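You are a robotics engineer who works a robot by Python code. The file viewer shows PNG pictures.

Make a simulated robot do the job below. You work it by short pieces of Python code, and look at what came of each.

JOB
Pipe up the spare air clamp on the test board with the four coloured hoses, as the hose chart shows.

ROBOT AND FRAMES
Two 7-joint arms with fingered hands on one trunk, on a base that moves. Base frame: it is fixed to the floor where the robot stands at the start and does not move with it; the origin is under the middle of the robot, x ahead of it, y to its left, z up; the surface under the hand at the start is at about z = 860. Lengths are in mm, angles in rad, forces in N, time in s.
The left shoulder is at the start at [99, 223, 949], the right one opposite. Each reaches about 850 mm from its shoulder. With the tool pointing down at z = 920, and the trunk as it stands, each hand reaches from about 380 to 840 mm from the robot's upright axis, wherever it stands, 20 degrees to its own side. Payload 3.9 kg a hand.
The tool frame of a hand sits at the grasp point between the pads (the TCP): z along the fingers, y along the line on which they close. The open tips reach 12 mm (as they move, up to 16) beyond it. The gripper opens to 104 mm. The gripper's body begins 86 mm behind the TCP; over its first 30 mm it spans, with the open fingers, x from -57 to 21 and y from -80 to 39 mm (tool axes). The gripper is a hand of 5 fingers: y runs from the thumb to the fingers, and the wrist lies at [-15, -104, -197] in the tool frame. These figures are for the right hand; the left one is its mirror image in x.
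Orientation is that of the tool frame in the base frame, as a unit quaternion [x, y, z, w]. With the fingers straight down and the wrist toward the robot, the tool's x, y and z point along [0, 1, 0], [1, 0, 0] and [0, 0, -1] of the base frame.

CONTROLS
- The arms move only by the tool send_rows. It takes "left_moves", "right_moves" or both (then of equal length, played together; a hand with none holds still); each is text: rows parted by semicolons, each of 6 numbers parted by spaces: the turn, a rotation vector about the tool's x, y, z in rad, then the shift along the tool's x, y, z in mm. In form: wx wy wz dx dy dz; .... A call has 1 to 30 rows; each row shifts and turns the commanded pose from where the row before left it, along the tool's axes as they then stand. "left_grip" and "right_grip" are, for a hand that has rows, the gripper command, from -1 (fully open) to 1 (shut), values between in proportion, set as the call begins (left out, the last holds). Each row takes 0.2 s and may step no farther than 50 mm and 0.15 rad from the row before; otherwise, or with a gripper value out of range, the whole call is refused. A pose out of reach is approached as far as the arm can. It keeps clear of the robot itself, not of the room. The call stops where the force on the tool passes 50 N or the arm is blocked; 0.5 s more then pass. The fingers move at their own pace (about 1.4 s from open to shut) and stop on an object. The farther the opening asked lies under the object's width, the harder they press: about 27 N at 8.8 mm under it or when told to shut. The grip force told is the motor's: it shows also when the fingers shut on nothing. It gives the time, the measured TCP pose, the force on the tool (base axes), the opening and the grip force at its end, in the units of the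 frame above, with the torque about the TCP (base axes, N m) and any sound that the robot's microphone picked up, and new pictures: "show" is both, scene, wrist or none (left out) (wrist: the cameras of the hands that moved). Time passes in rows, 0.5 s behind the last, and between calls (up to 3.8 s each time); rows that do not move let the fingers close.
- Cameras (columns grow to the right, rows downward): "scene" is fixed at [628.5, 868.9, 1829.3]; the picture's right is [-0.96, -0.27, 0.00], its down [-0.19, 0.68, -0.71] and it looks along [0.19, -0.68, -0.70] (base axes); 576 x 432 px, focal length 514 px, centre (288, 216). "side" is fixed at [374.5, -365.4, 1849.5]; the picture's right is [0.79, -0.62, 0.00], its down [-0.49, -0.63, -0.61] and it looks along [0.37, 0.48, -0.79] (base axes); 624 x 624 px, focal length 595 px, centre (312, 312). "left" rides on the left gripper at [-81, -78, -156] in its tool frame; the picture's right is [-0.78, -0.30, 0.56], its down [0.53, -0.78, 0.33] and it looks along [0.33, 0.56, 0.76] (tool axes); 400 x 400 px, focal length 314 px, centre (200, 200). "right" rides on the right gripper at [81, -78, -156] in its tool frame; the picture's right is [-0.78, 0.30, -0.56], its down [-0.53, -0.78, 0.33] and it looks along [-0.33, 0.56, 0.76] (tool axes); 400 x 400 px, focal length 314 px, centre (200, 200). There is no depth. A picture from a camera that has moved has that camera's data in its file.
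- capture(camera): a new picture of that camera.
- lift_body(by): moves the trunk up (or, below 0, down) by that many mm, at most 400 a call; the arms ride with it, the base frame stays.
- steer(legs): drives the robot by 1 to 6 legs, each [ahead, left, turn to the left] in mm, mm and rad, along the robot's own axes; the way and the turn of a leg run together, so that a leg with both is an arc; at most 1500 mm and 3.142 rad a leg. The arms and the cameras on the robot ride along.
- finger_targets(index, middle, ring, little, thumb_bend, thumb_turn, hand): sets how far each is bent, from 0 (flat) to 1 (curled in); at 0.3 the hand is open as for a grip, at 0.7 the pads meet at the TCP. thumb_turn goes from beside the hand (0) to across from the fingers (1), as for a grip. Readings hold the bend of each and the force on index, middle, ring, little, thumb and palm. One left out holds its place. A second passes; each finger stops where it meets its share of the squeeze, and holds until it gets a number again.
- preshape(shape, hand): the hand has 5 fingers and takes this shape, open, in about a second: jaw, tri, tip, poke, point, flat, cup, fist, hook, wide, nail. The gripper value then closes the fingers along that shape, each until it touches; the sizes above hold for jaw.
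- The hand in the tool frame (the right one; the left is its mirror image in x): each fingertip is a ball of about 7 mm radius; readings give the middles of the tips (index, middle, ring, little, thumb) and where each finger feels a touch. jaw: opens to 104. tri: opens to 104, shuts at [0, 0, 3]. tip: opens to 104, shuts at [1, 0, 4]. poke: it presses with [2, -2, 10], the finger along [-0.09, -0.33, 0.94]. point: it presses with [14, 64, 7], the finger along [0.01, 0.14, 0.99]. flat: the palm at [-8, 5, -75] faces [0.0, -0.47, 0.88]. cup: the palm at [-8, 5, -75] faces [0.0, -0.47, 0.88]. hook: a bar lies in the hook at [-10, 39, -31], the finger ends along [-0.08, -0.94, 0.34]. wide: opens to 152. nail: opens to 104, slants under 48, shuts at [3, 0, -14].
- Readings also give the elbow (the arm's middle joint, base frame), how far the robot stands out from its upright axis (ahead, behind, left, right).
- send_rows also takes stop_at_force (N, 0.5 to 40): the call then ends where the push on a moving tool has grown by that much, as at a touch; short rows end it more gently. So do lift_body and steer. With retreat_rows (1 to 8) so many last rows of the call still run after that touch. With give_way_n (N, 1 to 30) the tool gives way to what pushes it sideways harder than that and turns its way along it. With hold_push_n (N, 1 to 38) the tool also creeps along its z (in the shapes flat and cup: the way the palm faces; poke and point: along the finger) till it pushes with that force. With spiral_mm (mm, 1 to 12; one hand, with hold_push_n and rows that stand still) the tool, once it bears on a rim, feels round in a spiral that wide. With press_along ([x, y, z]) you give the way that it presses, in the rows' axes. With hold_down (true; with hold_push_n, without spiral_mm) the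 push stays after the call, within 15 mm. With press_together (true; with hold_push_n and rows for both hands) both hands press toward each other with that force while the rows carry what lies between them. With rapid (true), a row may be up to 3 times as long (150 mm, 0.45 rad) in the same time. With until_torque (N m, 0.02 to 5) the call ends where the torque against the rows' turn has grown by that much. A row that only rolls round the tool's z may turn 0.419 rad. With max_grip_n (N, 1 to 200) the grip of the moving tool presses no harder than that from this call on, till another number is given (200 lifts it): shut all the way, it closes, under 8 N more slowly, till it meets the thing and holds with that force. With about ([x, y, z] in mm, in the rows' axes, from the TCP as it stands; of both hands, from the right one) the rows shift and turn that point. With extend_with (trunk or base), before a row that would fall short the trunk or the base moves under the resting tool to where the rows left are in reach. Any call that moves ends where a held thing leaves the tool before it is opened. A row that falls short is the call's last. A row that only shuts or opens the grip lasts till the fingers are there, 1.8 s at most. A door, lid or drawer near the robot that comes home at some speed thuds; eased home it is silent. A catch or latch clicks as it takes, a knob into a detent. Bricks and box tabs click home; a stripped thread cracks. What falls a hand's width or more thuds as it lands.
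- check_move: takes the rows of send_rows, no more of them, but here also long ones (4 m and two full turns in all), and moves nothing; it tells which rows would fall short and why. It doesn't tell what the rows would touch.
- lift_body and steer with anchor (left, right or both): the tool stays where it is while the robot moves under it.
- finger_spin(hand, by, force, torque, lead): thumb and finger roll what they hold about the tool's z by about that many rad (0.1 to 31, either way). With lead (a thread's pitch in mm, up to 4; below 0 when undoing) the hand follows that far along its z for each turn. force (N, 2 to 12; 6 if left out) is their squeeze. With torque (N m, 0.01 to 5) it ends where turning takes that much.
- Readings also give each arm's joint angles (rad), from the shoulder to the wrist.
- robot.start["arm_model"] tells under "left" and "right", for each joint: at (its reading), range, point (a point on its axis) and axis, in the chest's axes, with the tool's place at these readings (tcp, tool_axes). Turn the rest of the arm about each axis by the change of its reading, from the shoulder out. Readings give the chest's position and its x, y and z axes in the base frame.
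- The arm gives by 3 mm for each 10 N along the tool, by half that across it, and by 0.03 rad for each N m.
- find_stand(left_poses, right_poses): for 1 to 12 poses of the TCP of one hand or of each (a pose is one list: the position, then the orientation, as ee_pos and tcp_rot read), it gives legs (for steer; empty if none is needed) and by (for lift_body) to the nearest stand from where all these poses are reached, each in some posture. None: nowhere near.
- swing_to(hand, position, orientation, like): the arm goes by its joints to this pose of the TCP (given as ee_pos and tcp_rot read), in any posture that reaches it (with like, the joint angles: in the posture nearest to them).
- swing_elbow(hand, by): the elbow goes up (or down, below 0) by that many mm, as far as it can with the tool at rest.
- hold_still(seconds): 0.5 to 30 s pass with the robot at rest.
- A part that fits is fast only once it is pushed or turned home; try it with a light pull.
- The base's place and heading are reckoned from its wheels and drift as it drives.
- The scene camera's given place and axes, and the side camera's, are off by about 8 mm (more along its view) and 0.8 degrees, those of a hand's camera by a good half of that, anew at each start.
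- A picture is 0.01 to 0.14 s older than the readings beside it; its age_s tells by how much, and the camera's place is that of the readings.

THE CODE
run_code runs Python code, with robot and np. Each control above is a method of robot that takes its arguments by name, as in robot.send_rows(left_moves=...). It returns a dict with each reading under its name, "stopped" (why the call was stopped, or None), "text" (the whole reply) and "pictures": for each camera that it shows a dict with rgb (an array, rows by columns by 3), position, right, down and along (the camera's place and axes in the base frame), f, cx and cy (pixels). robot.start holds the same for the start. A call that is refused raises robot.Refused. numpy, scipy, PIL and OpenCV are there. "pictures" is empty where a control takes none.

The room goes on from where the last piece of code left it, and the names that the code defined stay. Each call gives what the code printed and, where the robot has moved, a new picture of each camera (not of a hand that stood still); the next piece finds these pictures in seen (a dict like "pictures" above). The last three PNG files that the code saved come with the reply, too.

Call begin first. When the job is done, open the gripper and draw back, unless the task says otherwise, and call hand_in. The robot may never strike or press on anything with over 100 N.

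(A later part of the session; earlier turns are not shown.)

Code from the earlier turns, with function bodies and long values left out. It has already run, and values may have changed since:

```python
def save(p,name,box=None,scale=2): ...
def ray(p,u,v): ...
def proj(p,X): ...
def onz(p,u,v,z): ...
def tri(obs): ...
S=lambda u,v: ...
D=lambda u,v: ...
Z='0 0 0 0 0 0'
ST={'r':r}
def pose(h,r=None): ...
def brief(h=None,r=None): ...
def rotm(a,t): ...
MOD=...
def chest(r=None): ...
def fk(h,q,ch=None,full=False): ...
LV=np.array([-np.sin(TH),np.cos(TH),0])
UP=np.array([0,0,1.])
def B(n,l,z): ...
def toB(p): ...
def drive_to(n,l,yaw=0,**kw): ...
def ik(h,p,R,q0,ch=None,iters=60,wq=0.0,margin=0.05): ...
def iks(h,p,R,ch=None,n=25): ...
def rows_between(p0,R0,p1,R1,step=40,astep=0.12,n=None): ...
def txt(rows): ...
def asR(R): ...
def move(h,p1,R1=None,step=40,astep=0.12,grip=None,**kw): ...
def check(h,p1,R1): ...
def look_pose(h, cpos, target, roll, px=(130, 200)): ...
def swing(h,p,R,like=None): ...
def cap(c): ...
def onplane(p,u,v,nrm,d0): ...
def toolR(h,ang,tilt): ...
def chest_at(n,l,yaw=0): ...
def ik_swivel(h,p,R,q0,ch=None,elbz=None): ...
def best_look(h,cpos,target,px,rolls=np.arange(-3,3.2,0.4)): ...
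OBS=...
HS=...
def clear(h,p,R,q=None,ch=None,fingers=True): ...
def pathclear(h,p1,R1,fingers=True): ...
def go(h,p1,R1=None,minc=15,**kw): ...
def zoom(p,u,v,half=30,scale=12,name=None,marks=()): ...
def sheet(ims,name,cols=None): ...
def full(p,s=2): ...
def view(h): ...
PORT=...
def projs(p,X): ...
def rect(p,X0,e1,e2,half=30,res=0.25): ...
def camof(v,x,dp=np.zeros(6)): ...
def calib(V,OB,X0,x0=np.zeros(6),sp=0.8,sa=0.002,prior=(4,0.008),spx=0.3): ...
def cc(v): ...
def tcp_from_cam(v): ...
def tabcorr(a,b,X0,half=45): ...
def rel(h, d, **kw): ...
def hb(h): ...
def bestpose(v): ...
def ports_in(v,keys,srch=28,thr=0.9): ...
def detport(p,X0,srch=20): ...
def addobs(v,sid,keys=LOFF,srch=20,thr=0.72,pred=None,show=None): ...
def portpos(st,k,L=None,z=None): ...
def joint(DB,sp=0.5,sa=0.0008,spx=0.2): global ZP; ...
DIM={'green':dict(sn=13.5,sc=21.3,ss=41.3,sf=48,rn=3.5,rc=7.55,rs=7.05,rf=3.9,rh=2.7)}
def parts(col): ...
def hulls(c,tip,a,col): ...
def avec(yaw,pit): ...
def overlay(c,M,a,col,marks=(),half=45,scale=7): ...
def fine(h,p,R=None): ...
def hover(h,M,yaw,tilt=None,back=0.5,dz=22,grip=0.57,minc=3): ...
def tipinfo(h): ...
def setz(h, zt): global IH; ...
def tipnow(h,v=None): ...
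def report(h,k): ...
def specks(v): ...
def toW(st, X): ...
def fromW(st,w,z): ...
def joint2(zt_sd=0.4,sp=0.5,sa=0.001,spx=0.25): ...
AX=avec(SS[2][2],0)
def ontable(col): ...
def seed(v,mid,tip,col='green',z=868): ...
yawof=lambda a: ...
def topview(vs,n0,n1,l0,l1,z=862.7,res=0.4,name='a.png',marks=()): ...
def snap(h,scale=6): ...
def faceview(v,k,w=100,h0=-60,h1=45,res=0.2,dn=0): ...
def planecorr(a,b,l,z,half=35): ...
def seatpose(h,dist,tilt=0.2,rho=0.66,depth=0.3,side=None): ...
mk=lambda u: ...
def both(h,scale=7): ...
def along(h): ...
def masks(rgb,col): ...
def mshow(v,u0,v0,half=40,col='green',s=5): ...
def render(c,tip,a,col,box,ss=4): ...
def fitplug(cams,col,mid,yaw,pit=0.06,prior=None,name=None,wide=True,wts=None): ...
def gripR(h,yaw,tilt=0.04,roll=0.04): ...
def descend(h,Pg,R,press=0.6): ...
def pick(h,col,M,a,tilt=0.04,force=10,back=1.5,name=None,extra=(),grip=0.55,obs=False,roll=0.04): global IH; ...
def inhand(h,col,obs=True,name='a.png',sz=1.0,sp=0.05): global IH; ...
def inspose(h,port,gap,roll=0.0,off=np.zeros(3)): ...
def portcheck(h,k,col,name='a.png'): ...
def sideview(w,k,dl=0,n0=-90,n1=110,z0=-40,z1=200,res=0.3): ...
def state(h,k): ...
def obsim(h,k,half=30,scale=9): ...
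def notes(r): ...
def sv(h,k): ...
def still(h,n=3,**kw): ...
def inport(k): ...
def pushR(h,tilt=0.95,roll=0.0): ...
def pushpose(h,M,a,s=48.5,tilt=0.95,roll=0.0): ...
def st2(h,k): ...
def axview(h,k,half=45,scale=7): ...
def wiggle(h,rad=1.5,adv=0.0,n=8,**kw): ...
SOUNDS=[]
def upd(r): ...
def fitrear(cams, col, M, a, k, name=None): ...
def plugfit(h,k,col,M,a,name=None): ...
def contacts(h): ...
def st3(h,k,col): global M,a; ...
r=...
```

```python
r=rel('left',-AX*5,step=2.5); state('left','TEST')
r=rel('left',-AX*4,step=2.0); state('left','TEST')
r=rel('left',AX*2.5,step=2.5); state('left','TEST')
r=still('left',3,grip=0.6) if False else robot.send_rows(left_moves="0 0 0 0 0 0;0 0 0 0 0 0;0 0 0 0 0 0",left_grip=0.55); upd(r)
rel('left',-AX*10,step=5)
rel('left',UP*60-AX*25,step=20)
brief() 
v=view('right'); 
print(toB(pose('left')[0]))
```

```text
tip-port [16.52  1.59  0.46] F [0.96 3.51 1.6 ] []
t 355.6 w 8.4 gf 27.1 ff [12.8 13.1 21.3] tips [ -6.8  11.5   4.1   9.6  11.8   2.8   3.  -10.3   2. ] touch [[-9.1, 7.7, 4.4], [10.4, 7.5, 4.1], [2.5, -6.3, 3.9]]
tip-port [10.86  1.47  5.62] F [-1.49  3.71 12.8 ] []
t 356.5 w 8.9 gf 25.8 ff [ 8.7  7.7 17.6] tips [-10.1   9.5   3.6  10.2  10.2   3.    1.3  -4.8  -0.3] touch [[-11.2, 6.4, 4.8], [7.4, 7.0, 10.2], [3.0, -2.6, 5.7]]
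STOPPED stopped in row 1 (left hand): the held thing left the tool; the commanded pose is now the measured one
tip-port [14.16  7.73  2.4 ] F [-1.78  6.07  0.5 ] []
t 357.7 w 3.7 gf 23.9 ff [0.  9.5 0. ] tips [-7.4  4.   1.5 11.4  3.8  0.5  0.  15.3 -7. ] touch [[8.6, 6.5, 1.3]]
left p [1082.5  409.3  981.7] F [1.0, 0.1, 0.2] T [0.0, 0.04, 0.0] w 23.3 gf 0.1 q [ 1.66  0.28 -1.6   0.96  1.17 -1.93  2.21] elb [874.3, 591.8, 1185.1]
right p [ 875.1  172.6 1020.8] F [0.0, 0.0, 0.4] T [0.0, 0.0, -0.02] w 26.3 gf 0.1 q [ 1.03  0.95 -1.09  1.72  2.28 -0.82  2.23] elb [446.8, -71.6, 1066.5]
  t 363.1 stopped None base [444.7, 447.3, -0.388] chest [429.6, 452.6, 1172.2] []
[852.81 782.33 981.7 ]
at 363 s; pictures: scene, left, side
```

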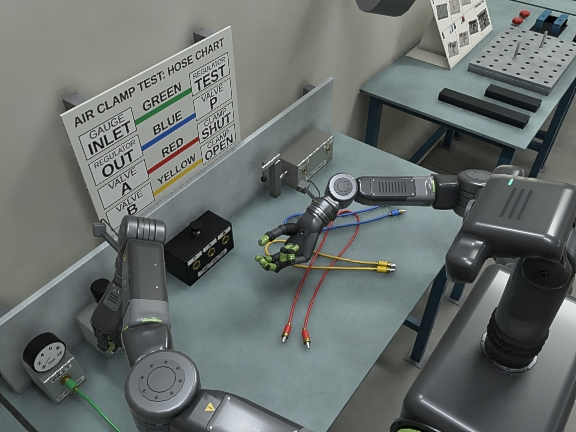

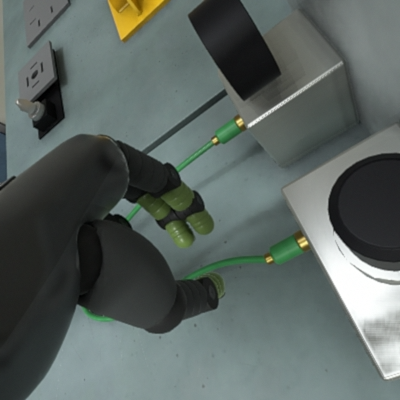

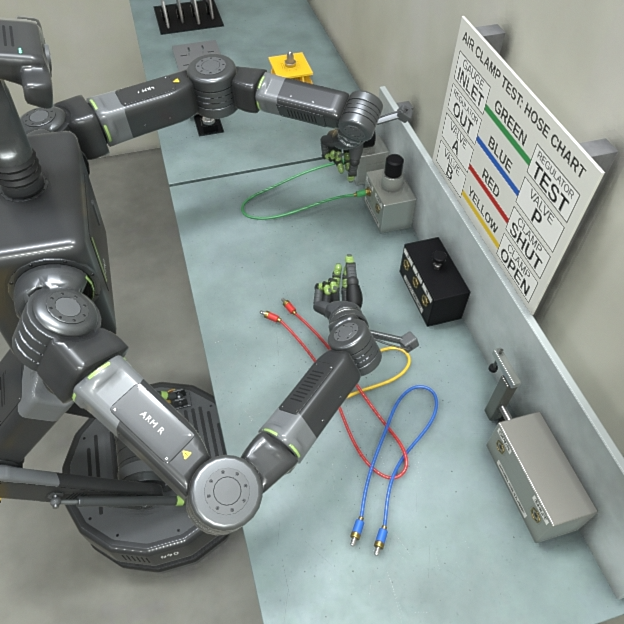

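```python
OBSV=True
M=PORT['TEST']-AX*16; a=AX.copy()
res=plugfit('left','TEST','green',M,a,'a.png')
print(res)
v=view('left')
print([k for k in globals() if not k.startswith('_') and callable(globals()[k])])
```

```text
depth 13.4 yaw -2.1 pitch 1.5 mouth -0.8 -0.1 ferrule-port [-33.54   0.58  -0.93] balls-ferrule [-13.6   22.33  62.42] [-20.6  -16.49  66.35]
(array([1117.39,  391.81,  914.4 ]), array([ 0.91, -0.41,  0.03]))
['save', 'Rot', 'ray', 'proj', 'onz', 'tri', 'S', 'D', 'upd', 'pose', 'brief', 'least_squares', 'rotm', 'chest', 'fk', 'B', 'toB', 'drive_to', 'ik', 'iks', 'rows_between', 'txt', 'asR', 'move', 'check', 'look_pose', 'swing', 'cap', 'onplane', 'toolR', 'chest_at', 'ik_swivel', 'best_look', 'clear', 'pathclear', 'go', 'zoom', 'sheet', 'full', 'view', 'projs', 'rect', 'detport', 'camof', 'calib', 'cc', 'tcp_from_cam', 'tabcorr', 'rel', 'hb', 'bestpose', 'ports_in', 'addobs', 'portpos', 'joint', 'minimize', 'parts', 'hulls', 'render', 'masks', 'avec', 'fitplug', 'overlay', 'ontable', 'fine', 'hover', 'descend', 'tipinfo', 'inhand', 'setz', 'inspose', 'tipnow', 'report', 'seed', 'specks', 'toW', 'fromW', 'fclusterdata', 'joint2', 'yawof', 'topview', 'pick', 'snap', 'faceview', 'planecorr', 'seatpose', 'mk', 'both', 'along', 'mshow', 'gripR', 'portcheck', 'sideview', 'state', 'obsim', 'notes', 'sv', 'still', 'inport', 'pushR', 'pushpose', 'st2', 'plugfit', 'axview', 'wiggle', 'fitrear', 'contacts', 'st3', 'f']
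at 363 s; pictures: a.png
```

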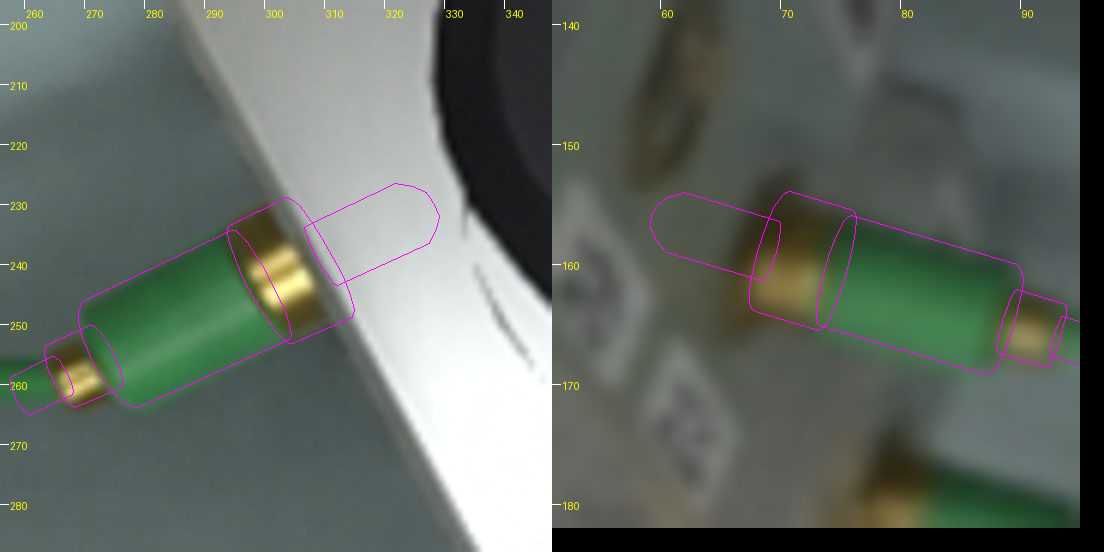

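```python
print(DIM)
print({k:toB(p).round(1) for k,p in PORT.items()}, AX)
```

```text
{'green': {'sn': 14, 'sc': 22, 'ss': 43.3, 'sf': 49.5, 'rn': 3.9, 'rc': 7.85, 'rs': 7.25, 'rf': 4.2, 'rh': 2.65}, 'red': {'sn': 14, 'sc': 22, 'ss': 43.3, 'sf': 49.5, 'rn': 3.9, 'rc': 7.85, 'rs': 7.25, 'rf': 4.2, 'rh': 2.65}, 'blue': {'sn': 14, 'sc': 22, 'ss': 43.3, 'sf': 49.5, 'rn': 3.9, 'rc': 7.85, 'rs': 7.25, 'rf': 4.2, 'rh': 2.65}, 'yellow': {'sn': 14, 'sc': 22, 'ss': 43.3, 'sf': 49.5, 'rn': 3.9, 'rc': 7.85, 'rs': 7.25, 'rf': 4.2, 'rh': 2.65}}
{'INLET': array([908.7, 899.2, 914.9]), 'TEST': array([908.3, 779.2, 914.9]), 'OUT': array([908.1, 719.1, 914.9]), 'P': array([907.5, 539.5, 914.9]), 'A': array([907.3, 489.6, 914.9]), 'B': array([907.2, 439.7, 914.9]), 'OPEN': array([906.1, 109.1, 914.9]), 'SHUT': array([905.7, -10.9, 914.9])} [ 0.93 -0.37  0.  ]
at 363 s; pictures: none, as the robot has not moved
```

```python
print(OBS, HS)
go('left',B(700,800,1060))
def feas(h,p,R,n,l,yaw=0,br=-1,cnt=14):
    ch=chest_at(n,l,yaw)
    s=[x for x in iks(h,p,asR(R).as_matrix(),ch,cnt) if (br==0 or x[1][5]*br>0)]
    return (round(s[0][0],2),s[0][1].round(2)) if s else None
```

```text
{'table': ([460, -160, 820], [1060, 2500, 860]), 'board': ([988, -140, 860], [1010, 985, 1061]), 'chart': ([1003, 255, 1050], [1060, 760, 1360]), 'wall': ([1055, -2000, 0], [1200, 3000, 2500]), 'gaugebox': ([908, 868, 860], [990, 934, 951]), 'dial': ([914, 868, 951], [950, 932, 1020]), 'reg': ([908, 692, 860], [990, 808, 951]), 'regknob': ([925, 726, 951], [975, 776, 1022]), 'valve': ([908, 411, 860], [990, 568, 951]), 'vknob': ([935, 475, 951], [965, 505, 986]), 'clamp': ([908, -41, 860], [990, 141, 951]), 'clamparm': ([925, 141, 860], [975, 255, 992])} [((0, 0, -25), 30), ((-10, 25, -50), 25), ((-15, 30,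 -85), 30), ((-40, 15, -55), 22), ((0, -45, -50), 25), ((-15, -20, -110), 45), ((-15, -60, -150), 45), ((-15, -104, -197), 60), ((81, -78, -156), 30)]
at 365 s; pictures: scene, left, side
```

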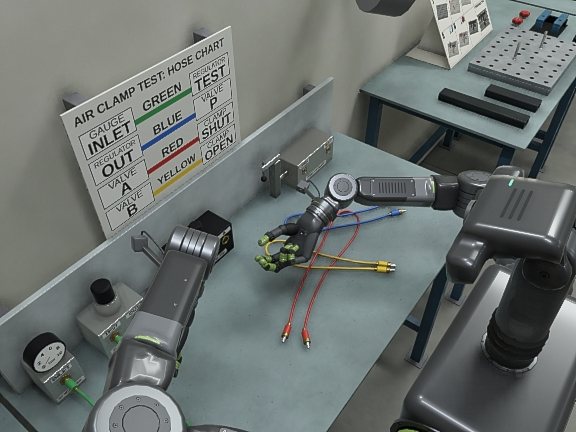

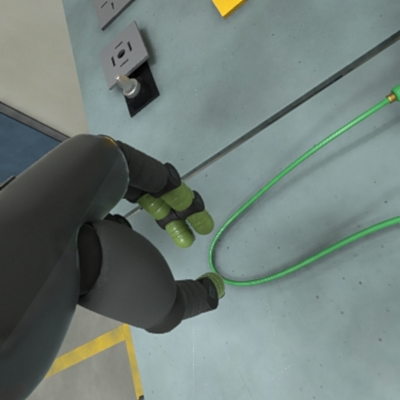

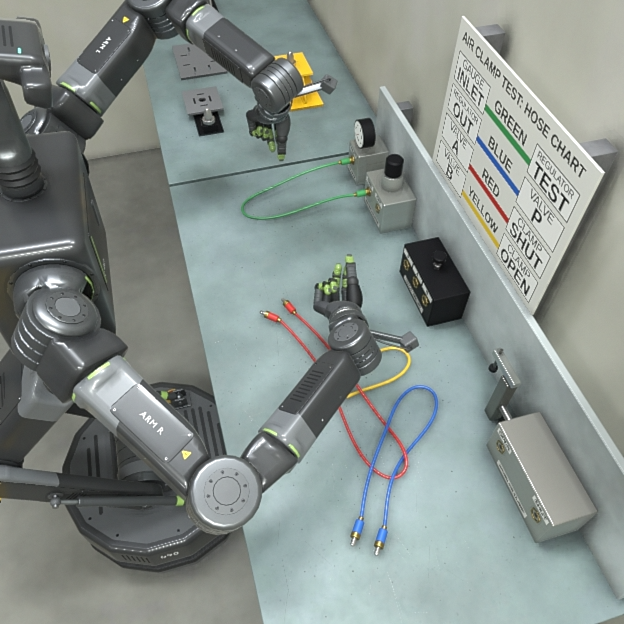

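```python
print(MOD['right']['rng'].T)
print('pick b2')
for n,l in [(250,580),(250,450),(250,350),(200,350),(200,250),(150,350),(150,250),(150,150)]:
    print(n,l,feas('right',B(635,68,872),gripR('right',np.radians(235)),n,l,cnt=10))
print('OUT')
for n,l,yw in [(300,680,0),(280,720,0),(250,760,0),(220,830,0),(190,900,0),(190,1000,0),(300,680,-0.3),(300,680,0.3),(250,760,-0.3)]:
    print(n,l,yw,feas('right',PORT['OUT']-AX*19,gripR('right',0,0.04,-0.1),n,l,yw,cnt=10),feas('right',PORT['OUT']-AX*19,gripR('right',0,0.04,-0.1),n,l,yw,br=1,cnt=10))
```

```text
[[-1.15 -0.4  -2.57  0.03 -2.86 -2.01 -3.  ]
 [ 2.97  2.57  2.57  2.51  2.86  2.01  3.  ]]
pick b2
250 580 (np.float64(0.15), array([ 1.58,  0.21,  1.95,  0.9 , -2.12, -1.86,  2.68]))
250 450 (np.float64(0.26), array([ 1.54,  1.03, -1.81,  1.32,  2.12, -1.74, -2.25]))
250 350 (np.float64(0.34), array([ 1.42,  0.92, -1.62,  1.49,  2.09, -1.67, -1.97]))
200 350 (np.float64(0.06), array([ 1.65, -0.34,  2.  ,  1.22, -1.94, -1.85,  2.94]))
200 250 (np.float64(0.05), array([ 1.08,  0.53, -0.96,  1.28,  1.71, -1.96, -1.77]))
150 350 (np.float64(0.26), array([ 1.57,  0.58, -1.92,  0.88,  2.28, -1.75, -2.28]))
150 250 (np.float64(0.1), array([ 1.76,  0.32, -2.41,  0.95,  2.76, -1.51, -2.29]))
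150 150 (np.float64(0.05), array([ 1.18,  0.18, -0.93,  0.89,  1.54, -1.96, -1.82]))
OUT
300 680 0 None None
280 720 0 None None
250 760 0 None None
220 830 0 None None
190 900 0 None None
190 1000 0 None None
300 680 -0.3 None None
300 680 0.3 (np.float64(0.3), array([ 1.76,  0.06, -2.14,  0.9 ,  1.75, -1.7 ,  2.63])) (np.float64(0.18), array([ 1.66,  0.11, -1.88,  0.9 , -1.63,  1.82, -0.5 ]))
250 760 -0.3 None None
at 365 s; pictures: none, as the robot has not moved
```

```python
r=drive_to(250,380); print(r['stopped'], r['robot x, y, heading'])
print([ (k,v) for k,v in r.items() if 'stand' in k or 'out' in k])
p1=B(640,75,990);R1=gripR('right',np.radians(235))
pm=B(700,200,1030);Rm=gripR('right',np.radians(130))
print(check('right',pm,Rm))
print(pathclear('right',pm,Rm))
```

```text
None [372.8, 265.1, -0.38]
[('stands out', [518.0, 375.0, 459.0, 556.0])]
every row is in reach
right fingertips at the last pose, as now bent (base frame): [[740.0, -60.0, 1027.0], [746.0, -76.0, 1026.0], [724.0, -103.0, 1084.0], [726.0, -114.0, 1090.0], [704.0, -80.0, 1026.0]]
(84, 'h2', 'table')
at 367 s; pictures: scene, right, left, side
```

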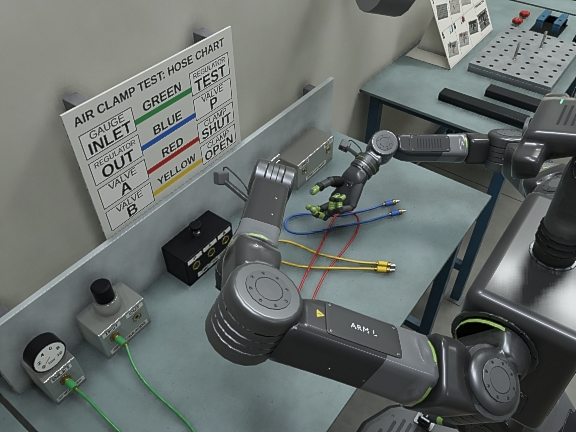

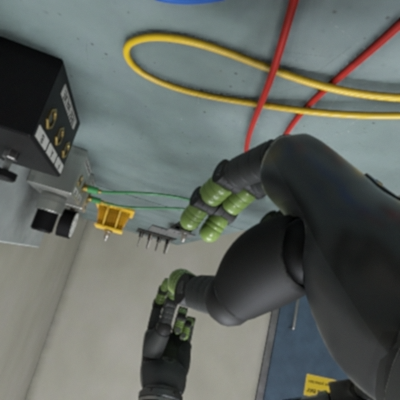

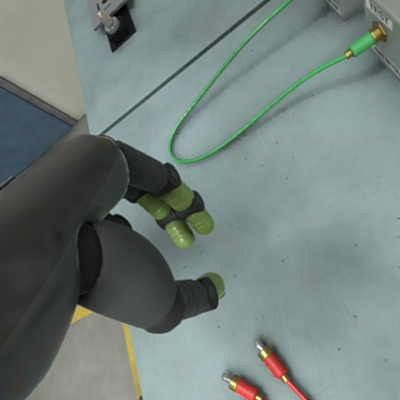

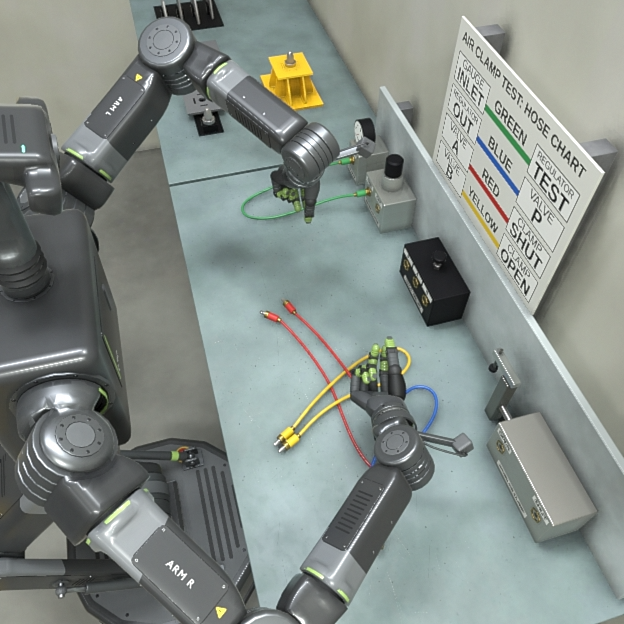

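```python
go('right',pm,Rm,grip=0.5)
hb('right')
print(check('right',p1,R1))
go('right',p1,R1)
hb('right')
v0=view('right')
topview([v0],560,760,-40,180,z=868,res=0.3,name='a.png')
```

```text
right B [ 699.21  199.59 1029.6 ] F [-0.35 -0.46 -0.1 ] w 26.3 gf 0.1 ff [0.0, 0.1, 0.0, 0.0, 0.1, 0.0] []
every row is in reach
right fingertips at the last pose, as now bent (base frame): [[604.0, -154.0, 987.0], [619.0, -145.0, 986.0], [650.0, -160.0, 1044.0], [660.0, -155.0, 1050.0], [633.0, -185.0, 986.0]]
right B [639.16  76.77 990.1 ] F [-0.33 -0.24 -0.4 ] w 26.3 gf 0.1 ff [0.0, 0.0, 0.0, 0.0, 0.0, 0.0] []
at 376 s; pictures: scene, right, side, a.png
```

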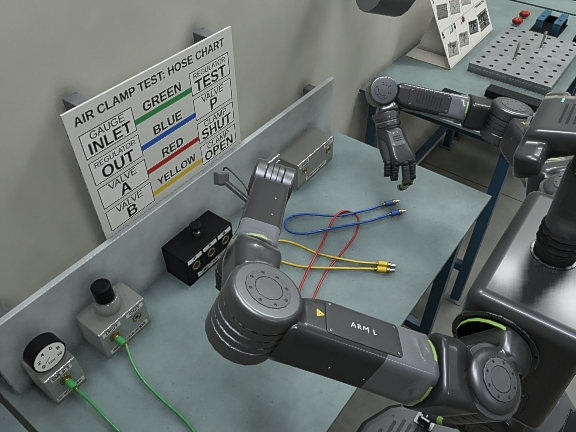

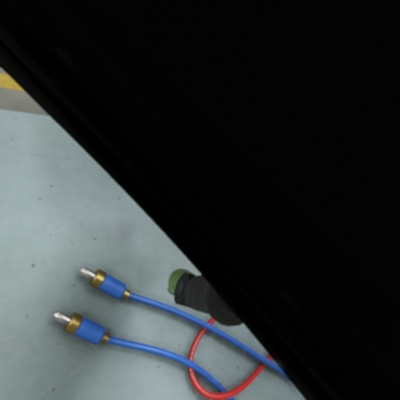

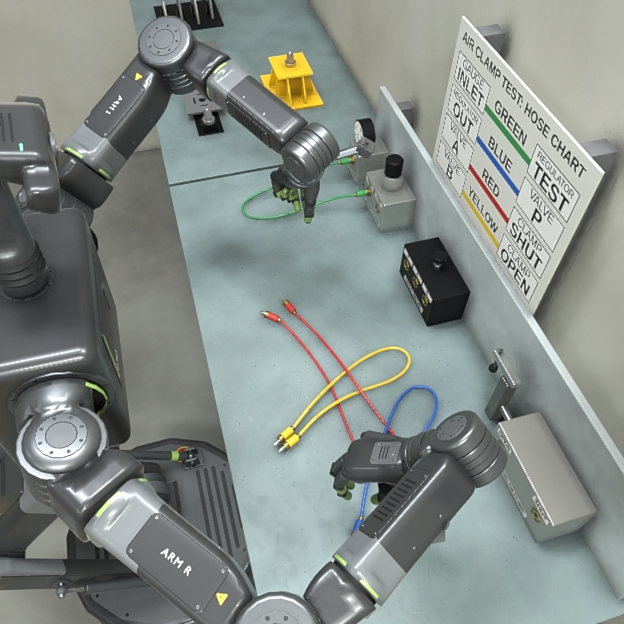

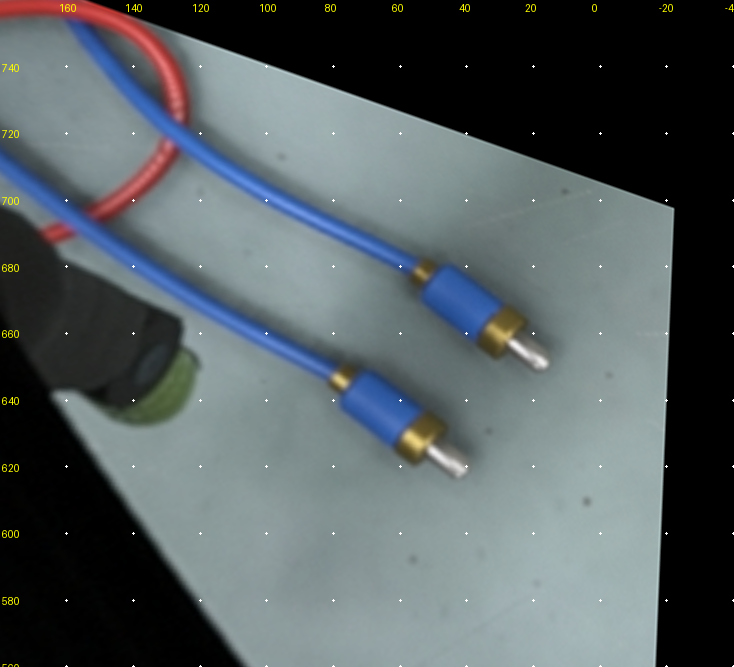

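```python
Mb2,ab2=fitplug([cc(v0)],'blue',B(636,65,868),np.radians(-124),prior=ontable('blue'))
Mb1,ab1=fitplug([cc(v0)],'blue',B(668,41,868),np.radians(-124),prior=ontable('blue'))
sheet([overlay(cc(v0),Mb2,ab2,'blue',half=36,scale=9),overlay(cc(v0),Mb1,ab1,'blue',half=36,scale=9)],'a.png')
print(ST['r']['right_joint angles'])
```

```text
fit mid [635.69  62.92 868.09] yaw -126.3 pitch 2.8 tip [617.94  38.78 869.54] cost 53
fit mid [667.47  38.84 868.11] yaw -126.2 pitch 2.5 tip [649.78  14.65 869.41] cost 68
[1.396, 0.965, -1.218, 1.501, 2.098, -2.012, -1.806]
at 376 s; pictures: a.png
```

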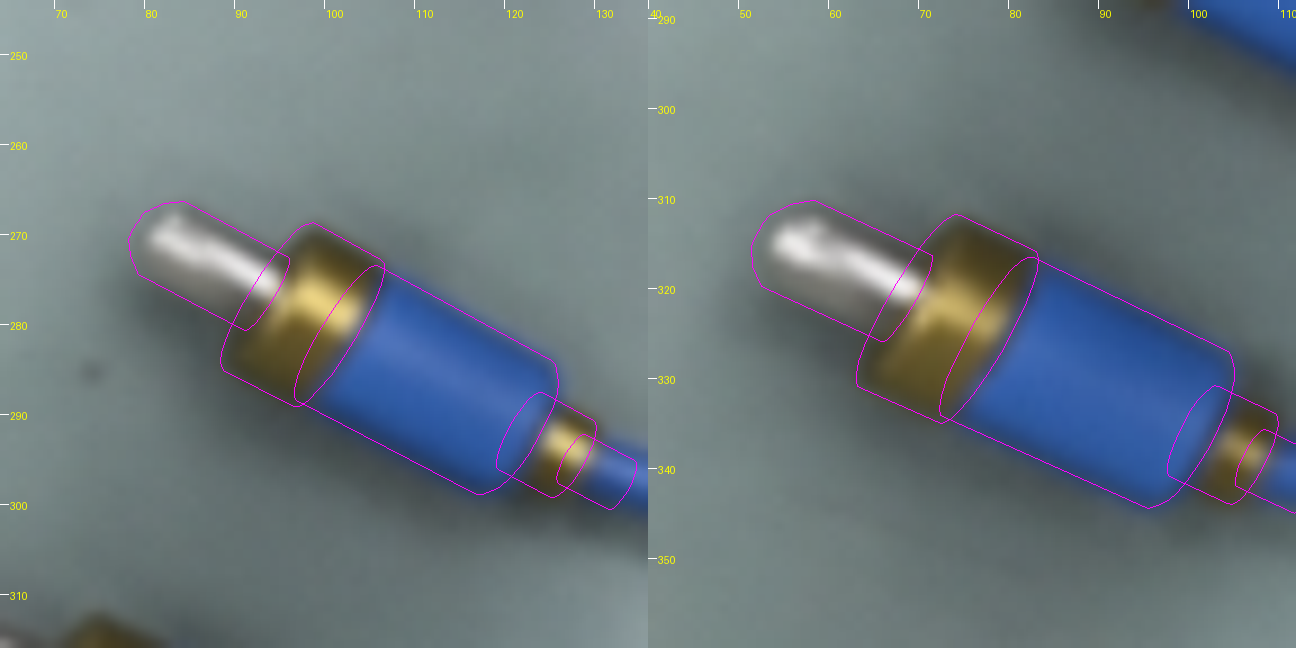

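```python
go('right',B(640,68,930),gripR('right',yawof(ab2)),grip=0.57,minc=2)
r=upd(robot.swing_elbow(hand='right',by=90)); print(r['stopped'],r['right_joint angles'],r['right_elbow'] if 'right_elbow' in r else '')
Mb2,ab2=pick('right','blue',Mb2,ab2,back=3.3,name='a.png',grip=0.57)
print(ST['r']['right_joint angles'])
```

```text
None [1.881, 0.934, -2.138, 1.471, 2.354, -1.625, -2.122] [406.3, -263.0, 1217.3]
fit mid [635.35  63.83 868.03] yaw -125.8 pitch 3.0 tip [617.8   39.55 869.61] cost 90
STOPPED stopped in row 6 (right hand): the force on the tool changed by as much as was asked; the commanded pose now lies on the row's line, as far along as the tool got
down at [639.24  67.2  872.56] want [637.28  66.51 868.03]
right B [639.01  67.45 873.  ] F [ 0.45 -0.04  0.2 ] w 22.5 gf 0.1 ff [0.0, 0.1, 0.1, 0.1, 0.8, 0.0] []
[None, None, None, None, [3.6, -21.7, 11.9]]
t 385.9 w 9.4 gf 10.1 ff [ 4.8  4.1 10.9] tips [  7.2   9.8   3.5  -8.9  10.6   3.8   0.6 -13.8   3.1] touch [[8.4, 5.6, 4.2], [-8.0, 5.4, 3.8], [-0.1, -9.9, 5.2]]
fit mid [636.27  62.56 868.04] yaw -123.1 pitch 2.2 tip [619.91  37.43 869.17] cost 94
in tool [ 4.47 -1.62  3.83] [99.86 -5.26 -0.48]
[1.74, 0.918, -2.119, 1.435, 2.307, -1.538, -2.178]
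at 386 s; pictures: scene, right, side, a.png
```

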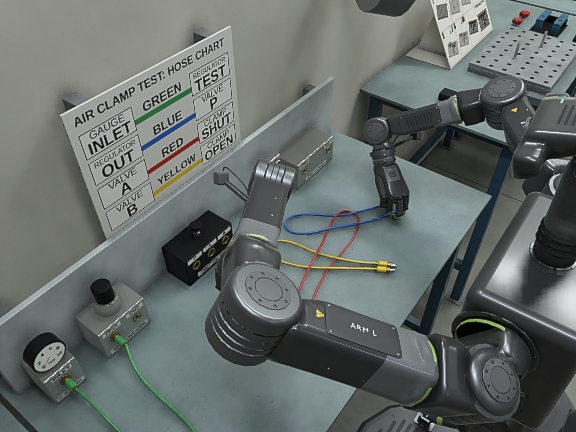

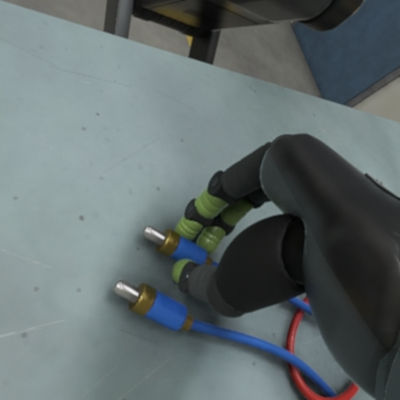

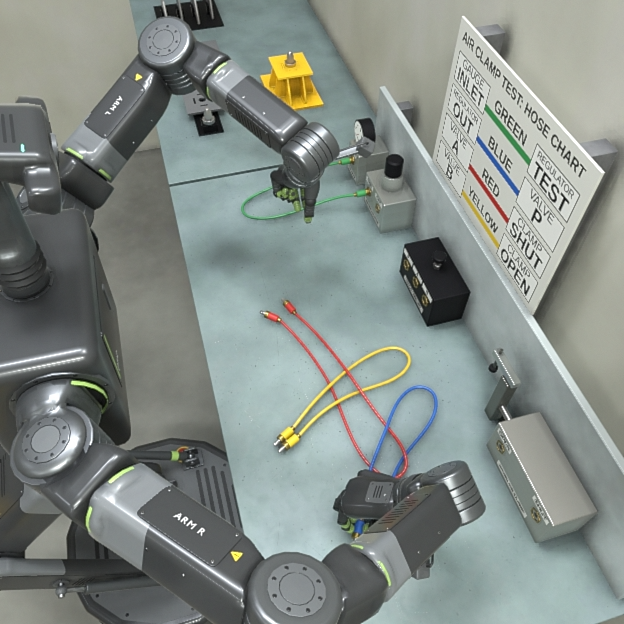

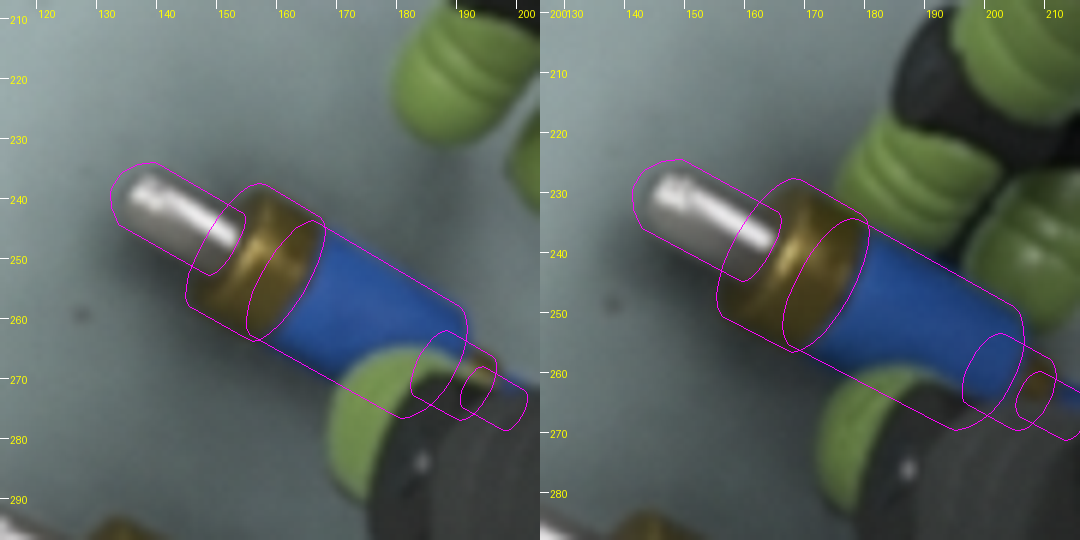

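```python
rel('right',UP*24,step=8); tipinfo('right')
go('left',B(640,830,1080))
for n,l,z,y in [(615,100,920,205),(600,170,945,165),(630,280,950,120),(670,400,950,95)]:
    r=go('right',B(n,l,z),gripR('right',np.radians(y)),minc=5,step=25,astep=0.12); tipinfo('right'); hb('right')
    if r['stopped']: break
print(ST['r']['right_joint angles'])
```

```text
t 387.0 w 9.5 gf 10.5 ff [4.7 4.2 8.8] tips [  7.2   9.8   3.5  -8.9  10.6   3.8   0.6 -13.8   3.1] touch [[8.1, 6.8, 4.5], [-8.1, 5.6, 3.1], [-0.5, -9.2, 4.7]]
t 391.3 w 10.6 gf 9.9 ff [4.7 4.4 8.6] tips [  9.   10.2   4.3  -8.8  12.7   3.6  -1.  -13.6   1.7] touch [[8.0, 6.7, 3.8], [-7.3, 6.9, 3.8], [-1.0, -7.7, 4.7]]
right B [613.6  100.79 920.8 ] F [-0.19 -0.07 -0.2 ] w 10.6 gf 9.9 ff [4.7, 4.4, 0.1, 0.0, 8.6, 0.0] []
t 392.9 w 10.1 gf 9.8 ff [4.6 4.5 8.9] tips [  9.   10.2   4.3  -8.8  12.7   3.6  -1.  -13.6   1.7] touch [[7.5, 4.0, 4.0], [-6.6, 7.0, 3.8], [-0.8, -9.0, 3.8]]
right B [601.   170.18 945.7 ] F [-0.71  1.23 -0.7 ] w 10.1 gf 9.8 ff [4.6, 4.5, 0.0, 0.1, 8.9, 0.0] []
t 395.4 w 10.0 gf 9.9 ff [4.9 4.  8.5] tips [  9.   10.2   4.3  -8.1  10.7   3.6   0.1 -14.    2.7] touch [[8.9, 5.0, 3.4], [-7.3, 5.8, 4.1], [0.2, -9.3, 3.5]]
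right B [631.25 279.45 948.6 ] F [ 0.45 -0.04 -0.5 ] w 10.0 gf 9.9 ff [4.9, 4.0, 0.0, 0.1, 8.5, 0.0] []
t 397.3 w 9.4 gf 10.0 ff [5.2 3.5 8.3] tips [  9.   10.2   4.3  -8.1  10.7   3.6   0.7 -14.    2.7] touch [[8.3, 5.0, 4.5], [-7.3, 5.9, 6.1], [0.5, -9.4, 5.1]]
right B [670.64 399.28 947.9 ] F [ 0.26 -0.65  0.5 ] w 9.4 gf 10.0 ff [5.2, 3.5, 0.0, 0.0, 8.3, 0.0] []
[1.806, 0.328, -1.852, 2.082, 0.927, -1.367, 1.82]
at 397 s; pictures: scene, right, left, side
```

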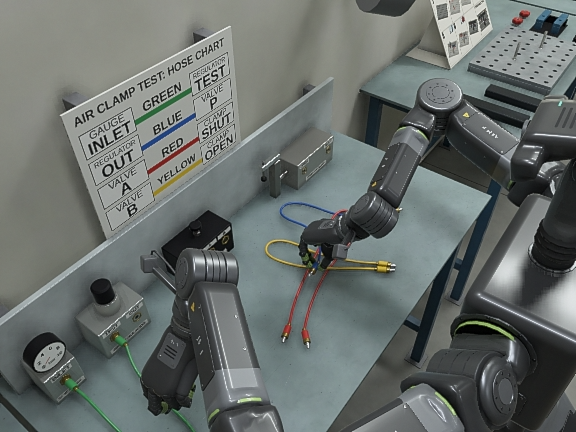

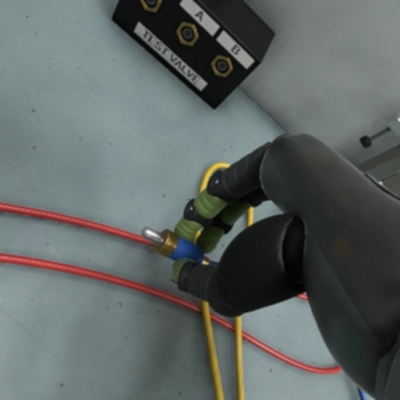

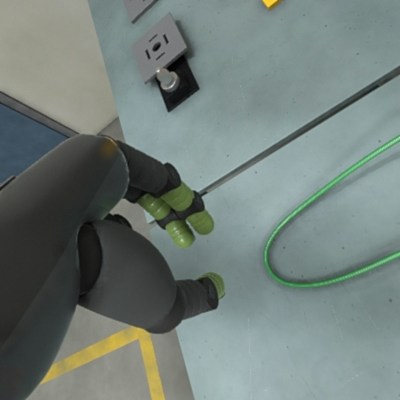

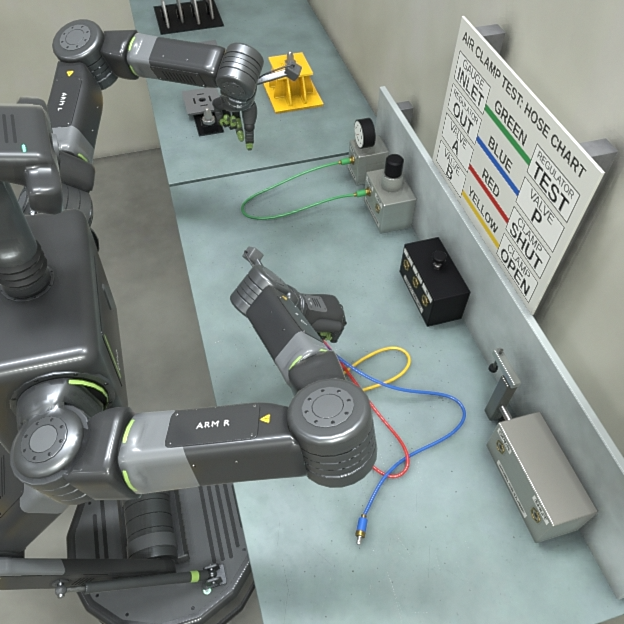

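```python
go('right',B(690,400,925),gripR('right',np.radians(85)),minc=5,step=25)
r=drive_to(250,580); print(r['stopped'], r['robot x, y, heading']); tipinfo('right'); hb('right')
v,M_,a_=inhand('right','blue',obs=False,sz=1.5,sp=0.15)
```

```text
None [451.5, 445.7, -0.382]
t 401.4 w 8.6 gf 7.2 ff [3.  2.7 5.2] tips [  8.9   9.4   4.7  -9.5  10.5   4.2  -1.  -14.4   3.5] touch [[8.1, 4.6, 4.8], [-7.1, 6.3, 5.3], [-0.4, -8.8, 5.4]]
right B [691.6  593.91 926.8 ] F [ 0.69 -0.37 -0.2 ] w 8.6 gf 7.2 ff [3.0, 2.7, 0.0, 0.0, 5.2, 0.0] []
fit mid [689.93 596.82 920.25] yaw 93.4 pitch 4.8 tip [688.18 626.66 922.78] cost 120
in tool [ 3.78 -1.65  5.99] [ 98.83 -14.53  -4.74]
at 401 s; pictures: scene, right, left, side, a.png
```

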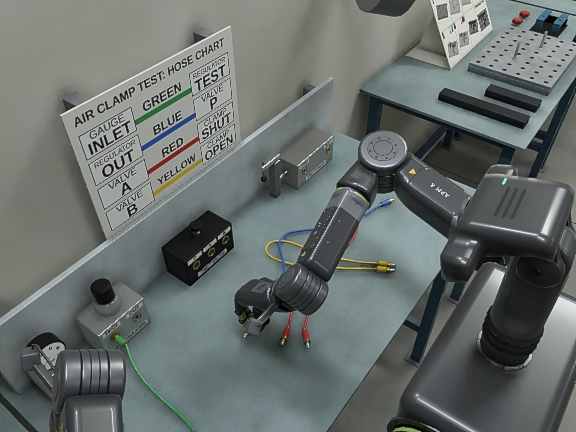

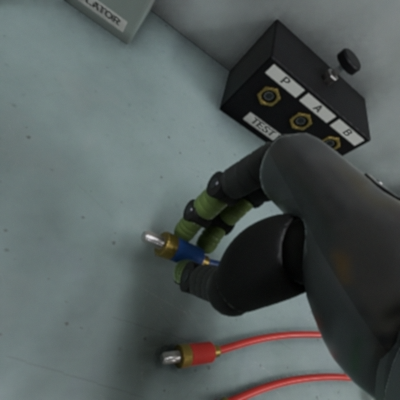

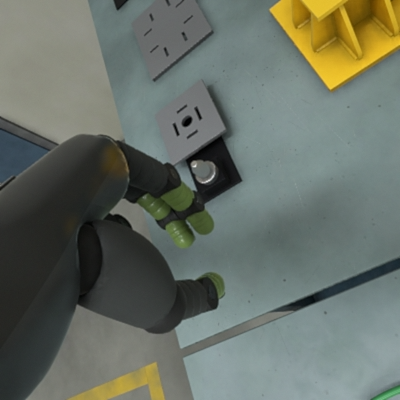

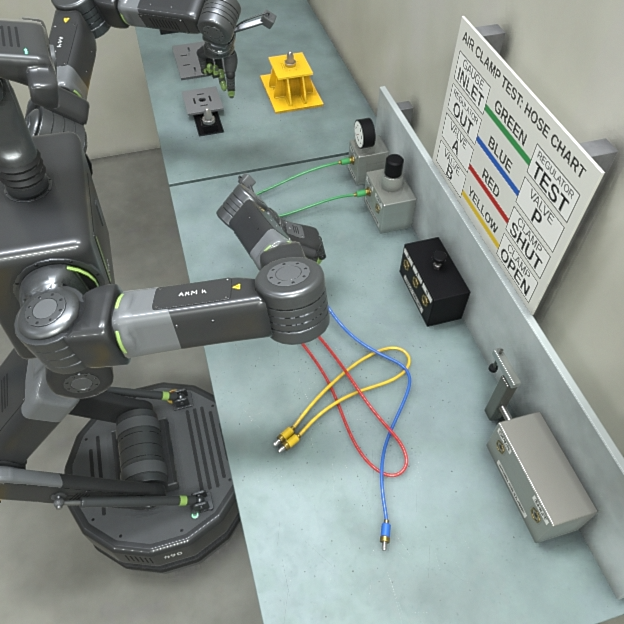

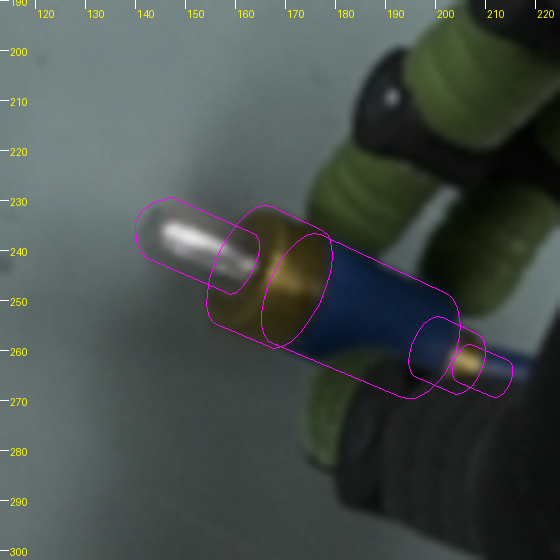

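```python
go('right',B(730,650,890),gripR('right',np.radians(60)),minc=2,step=25); tipinfo('right')
go('right',B(770,680,880),gripR('right',np.radians(35)),minc=-5,step=25); tipinfo('right')
r=rel('right',-UP*6,step=2,stop_at_force=2.0); hb('right')
r=upd(robot.send_rows(right_moves=';'.join([Z]*3),right_grip=0.5))
rel('right',UP*70,step=20); hb('right')
print(ST['r']['right_joint angles'])
v1=view('right')
```

```text
t 402.7 w 8.8 gf 6.9 ff [3.  2.7 5.5] tips [  8.9   9.4   4.7  -9.5  10.5   4.2  -0.2 -13.9   2.8] touch [[8.5, 5.5, 4.4], [-5.6, 7.2, 4.5], [0.8, -9.1, 5.6]]
off by [-2.84  0.93  2.4 ] 0.009154969113686275
t 404.0 w 7.3 gf 5.5 ff [0.5 1.8 1.4] tips [ 8.1  4.6  2.8 -8.6  7.9  2.2  1.3 -7.3  1.4] touch [[6.1, 1.2, 6.2], [-10.1, 5.3, 9.6], [1.8, -5.0, 6.7]]
STOPPED stopped in row 3 (right hand): the force on the tool changed by as much as was asked; the commanded pose now lies on the row's line, as far along as the tool got
right B [768.39 680.56 883.2 ] F [-0.65 -0.8   1.8 ] w 4.4 gf 8.2 ff [0.0, 1.7, 0.0, 0.1, 1.9, 0.0] []
right B [768.3  680.53 951.  ] F [1.04 0.09 0.6 ] w 24.7 gf 0.0 ff [0.0, 0.1, 0.0, 0.1, 0.0, 0.0] []
[1.555, -0.297, -1.569, 0.99, 0.941, -1.934, 2.155]
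at 408 s; pictures: scene, right, side
```

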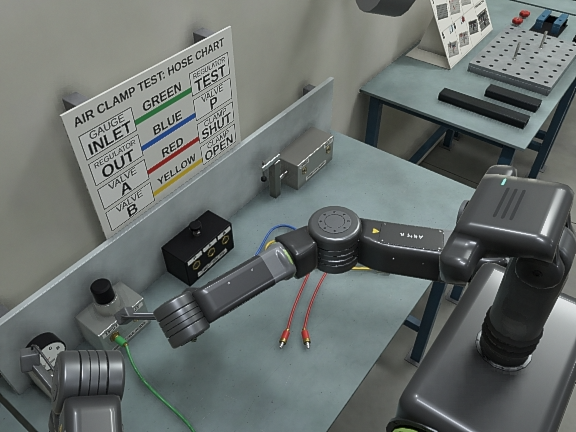

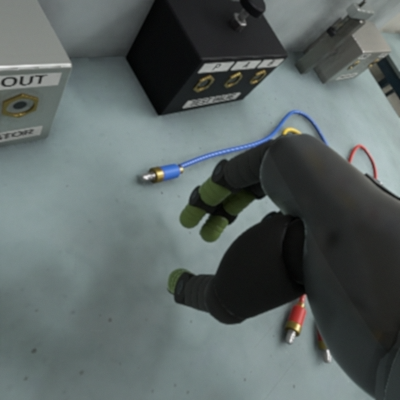

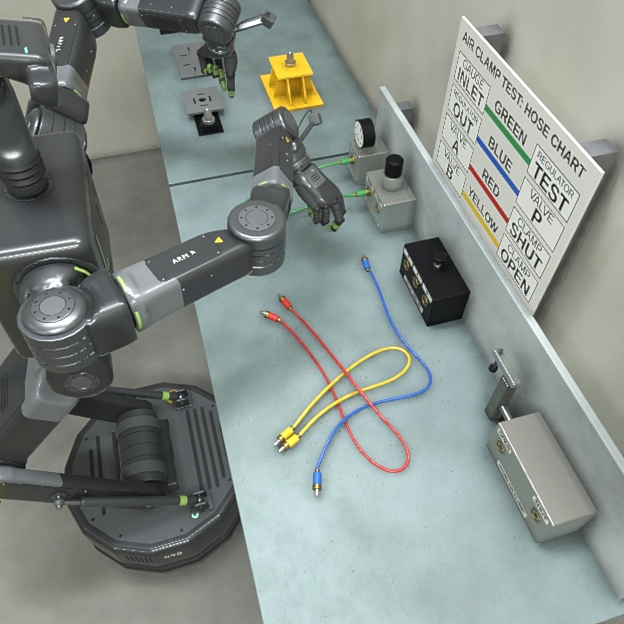

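```python
for n,l,yw in [(250,580,0),(280,620,0),(280,660,0),(300,660,0),(300,640,0.15),(280,640,0.15)]:
    print(n,l,yw,feas('right',PORT['P']-AX*19,gripR('right',0,0.04,-0.1),n,l,yw,cnt=10),feas('right',B(820,610,872),gripR('right',np.radians(75)),n,l,yw,cnt=10))
o=ports_in(v1,['OUT','P','A','B'],12,0.6)
Mb2,yw=seed(v1,(165,173),(137,180),'blue'); print(toB(Mb2),np.degrees(yw))
Mb2,ab2=fitplug([cc(v1)],'blue',Mb2,yw,prior=ontable('blue'),name='a.png')
```

```text
250 580 0 None (np.float64(0.52), array([ 1.41,  0.12, -1.63,  1.34,  0.7 , -1.4 ,  1.62]))
280 620 0 (np.float64(0.22), array([ 1.57, -0.08, -1.71,  0.63,  1.22, -1.79,  2.27])) (np.float64(0.1), array([ 0.57, -0.3 , -0.39,  1.57, -0.46, -1.6 ,  0.6 ]))
280 660 0 (np.float64(0.18), array([ 1.54,  0.06, -1.61,  0.78,  1.12, -1.82,  2.28])) (np.float64(0.61), array([ 1.46,  0.38, -1.71,  1.65,  0.72, -1.4 ,  1.71]))
300 660 0 (np.float64(0.26), array([ 1.65,  0.11, -1.85,  0.95,  1.38, -1.75,  2.41])) (np.float64(0.36), array([ 1.07,  0.36, -1.23,  1.73,  0.4 , -1.65,  1.42]))
300 640 0.15 (np.float64(0.07), array([ 1.51,  0.32, -1.56,  1.14,  1.14, -1.94,  2.5 ])) (np.float64(0.47), array([ 1.41,  0.52, -1.66,  1.83,  0.67, -1.54,  1.82]))
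280 640 0.15 (np.float64(0.31), array([ 1.72,  0.23, -2.  ,  1.  ,  1.52, -1.7 ,  2.47])) (np.float64(0.57), array([ 1.51,  0.5 , -1.77,  1.76,  0.74, -1.44,  1.84]))
OUT [908.38 719.55 914.9 ] 0.981
[843.93 604.73 868.  ] 85.77716376371357
fit mid [837.54 607.07 868.05] yaw 85.6 pitch 3.0 tip [839.86 636.94 869.61] cost 49
at 408 s; pictures: a.png
```

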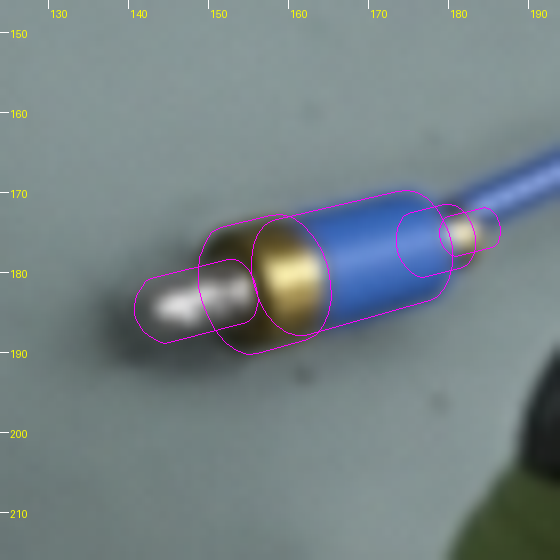

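```python
go('right',B(720,560,970),gripR('right',np.radians(50)))
r=drive_to(290,650); print(r['stopped'], r['robot x, y, heading'])
go('right',B(770,540,935),gripR('right',np.radians(15),0.3))
va=view('right')
o=ports_in(va,['OUT','P','A','B'],12,0.3)
faceview(va,'A') if False else None
```

```text
None [508.7, 495.6, -0.374]
P [905.13 541.2  914.9 ] 0.682
A [904.89 491.42 914.9 ] 0.658
B [904.57 441.47 914.9 ] 0.635
at 417 s; pictures: scene, right, left, side
```

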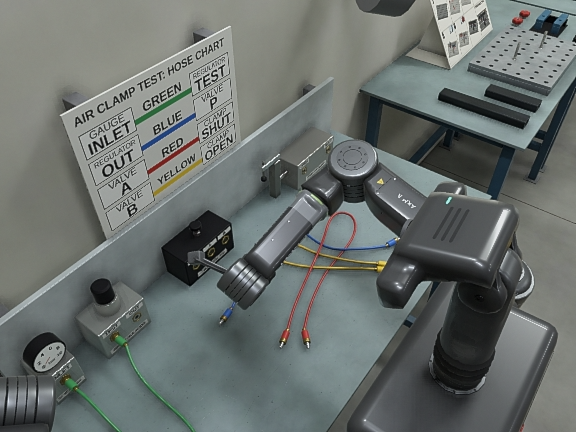

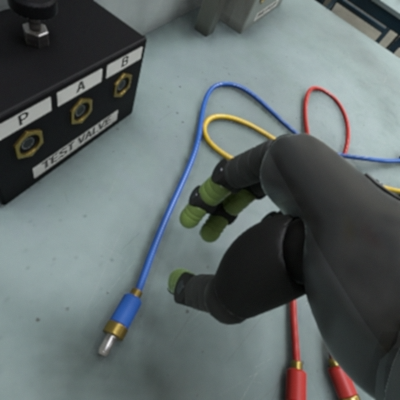

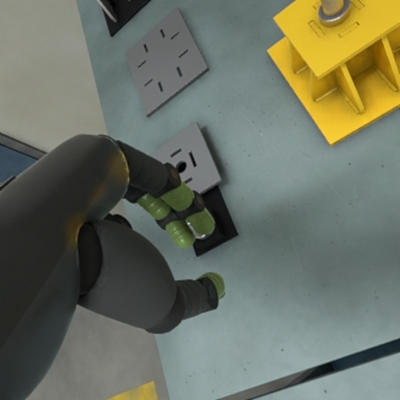

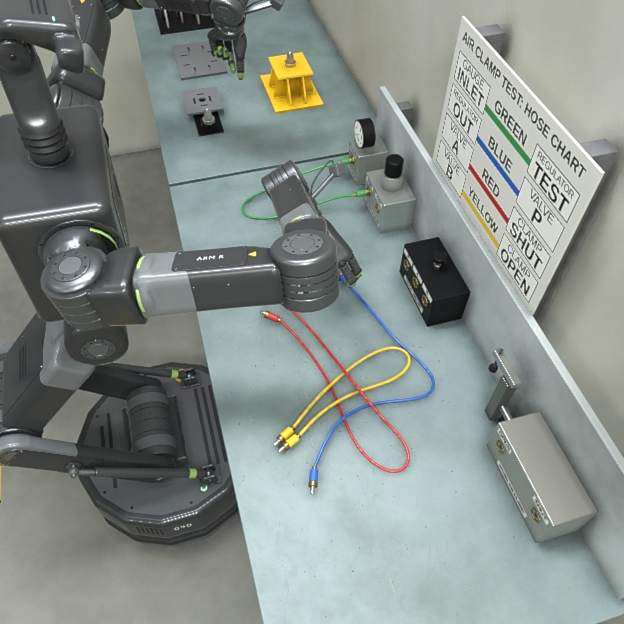

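```python
po,Ro=look_pose('left',B(770,960,1035),B(880,560,900),-2.8,(310,150))
print(toB(po),feas('left',po,Ro,290,650,cnt=8),pathclear('left',po,Ro))
print(check('left',po,Ro))
for k in o: PORT[k]=o[k][0]
faceview(va,'A',w=90,h0=-45,h1=40,res=0.14).save('a.png')
```

```text
[ 740.88  770.84 1016.23] (np.float64(0.24), array([ 0.39,  0.21,  0.2 ,  1.95,  1.4 , -1.77,  2.55])) (81, 'h2', 'table')
every row is in reach
left fingertips at the last pose, as now bent (base frame): [[977.0, 432.0, 998.0], [962.0, 433.0, 1001.0], [951.0, 498.0, 1015.0], [940.0, 505.0, 1017.0], [978.0, 442.0, 1036.0]]
at 421 s; pictures: scene, side, a.png
```

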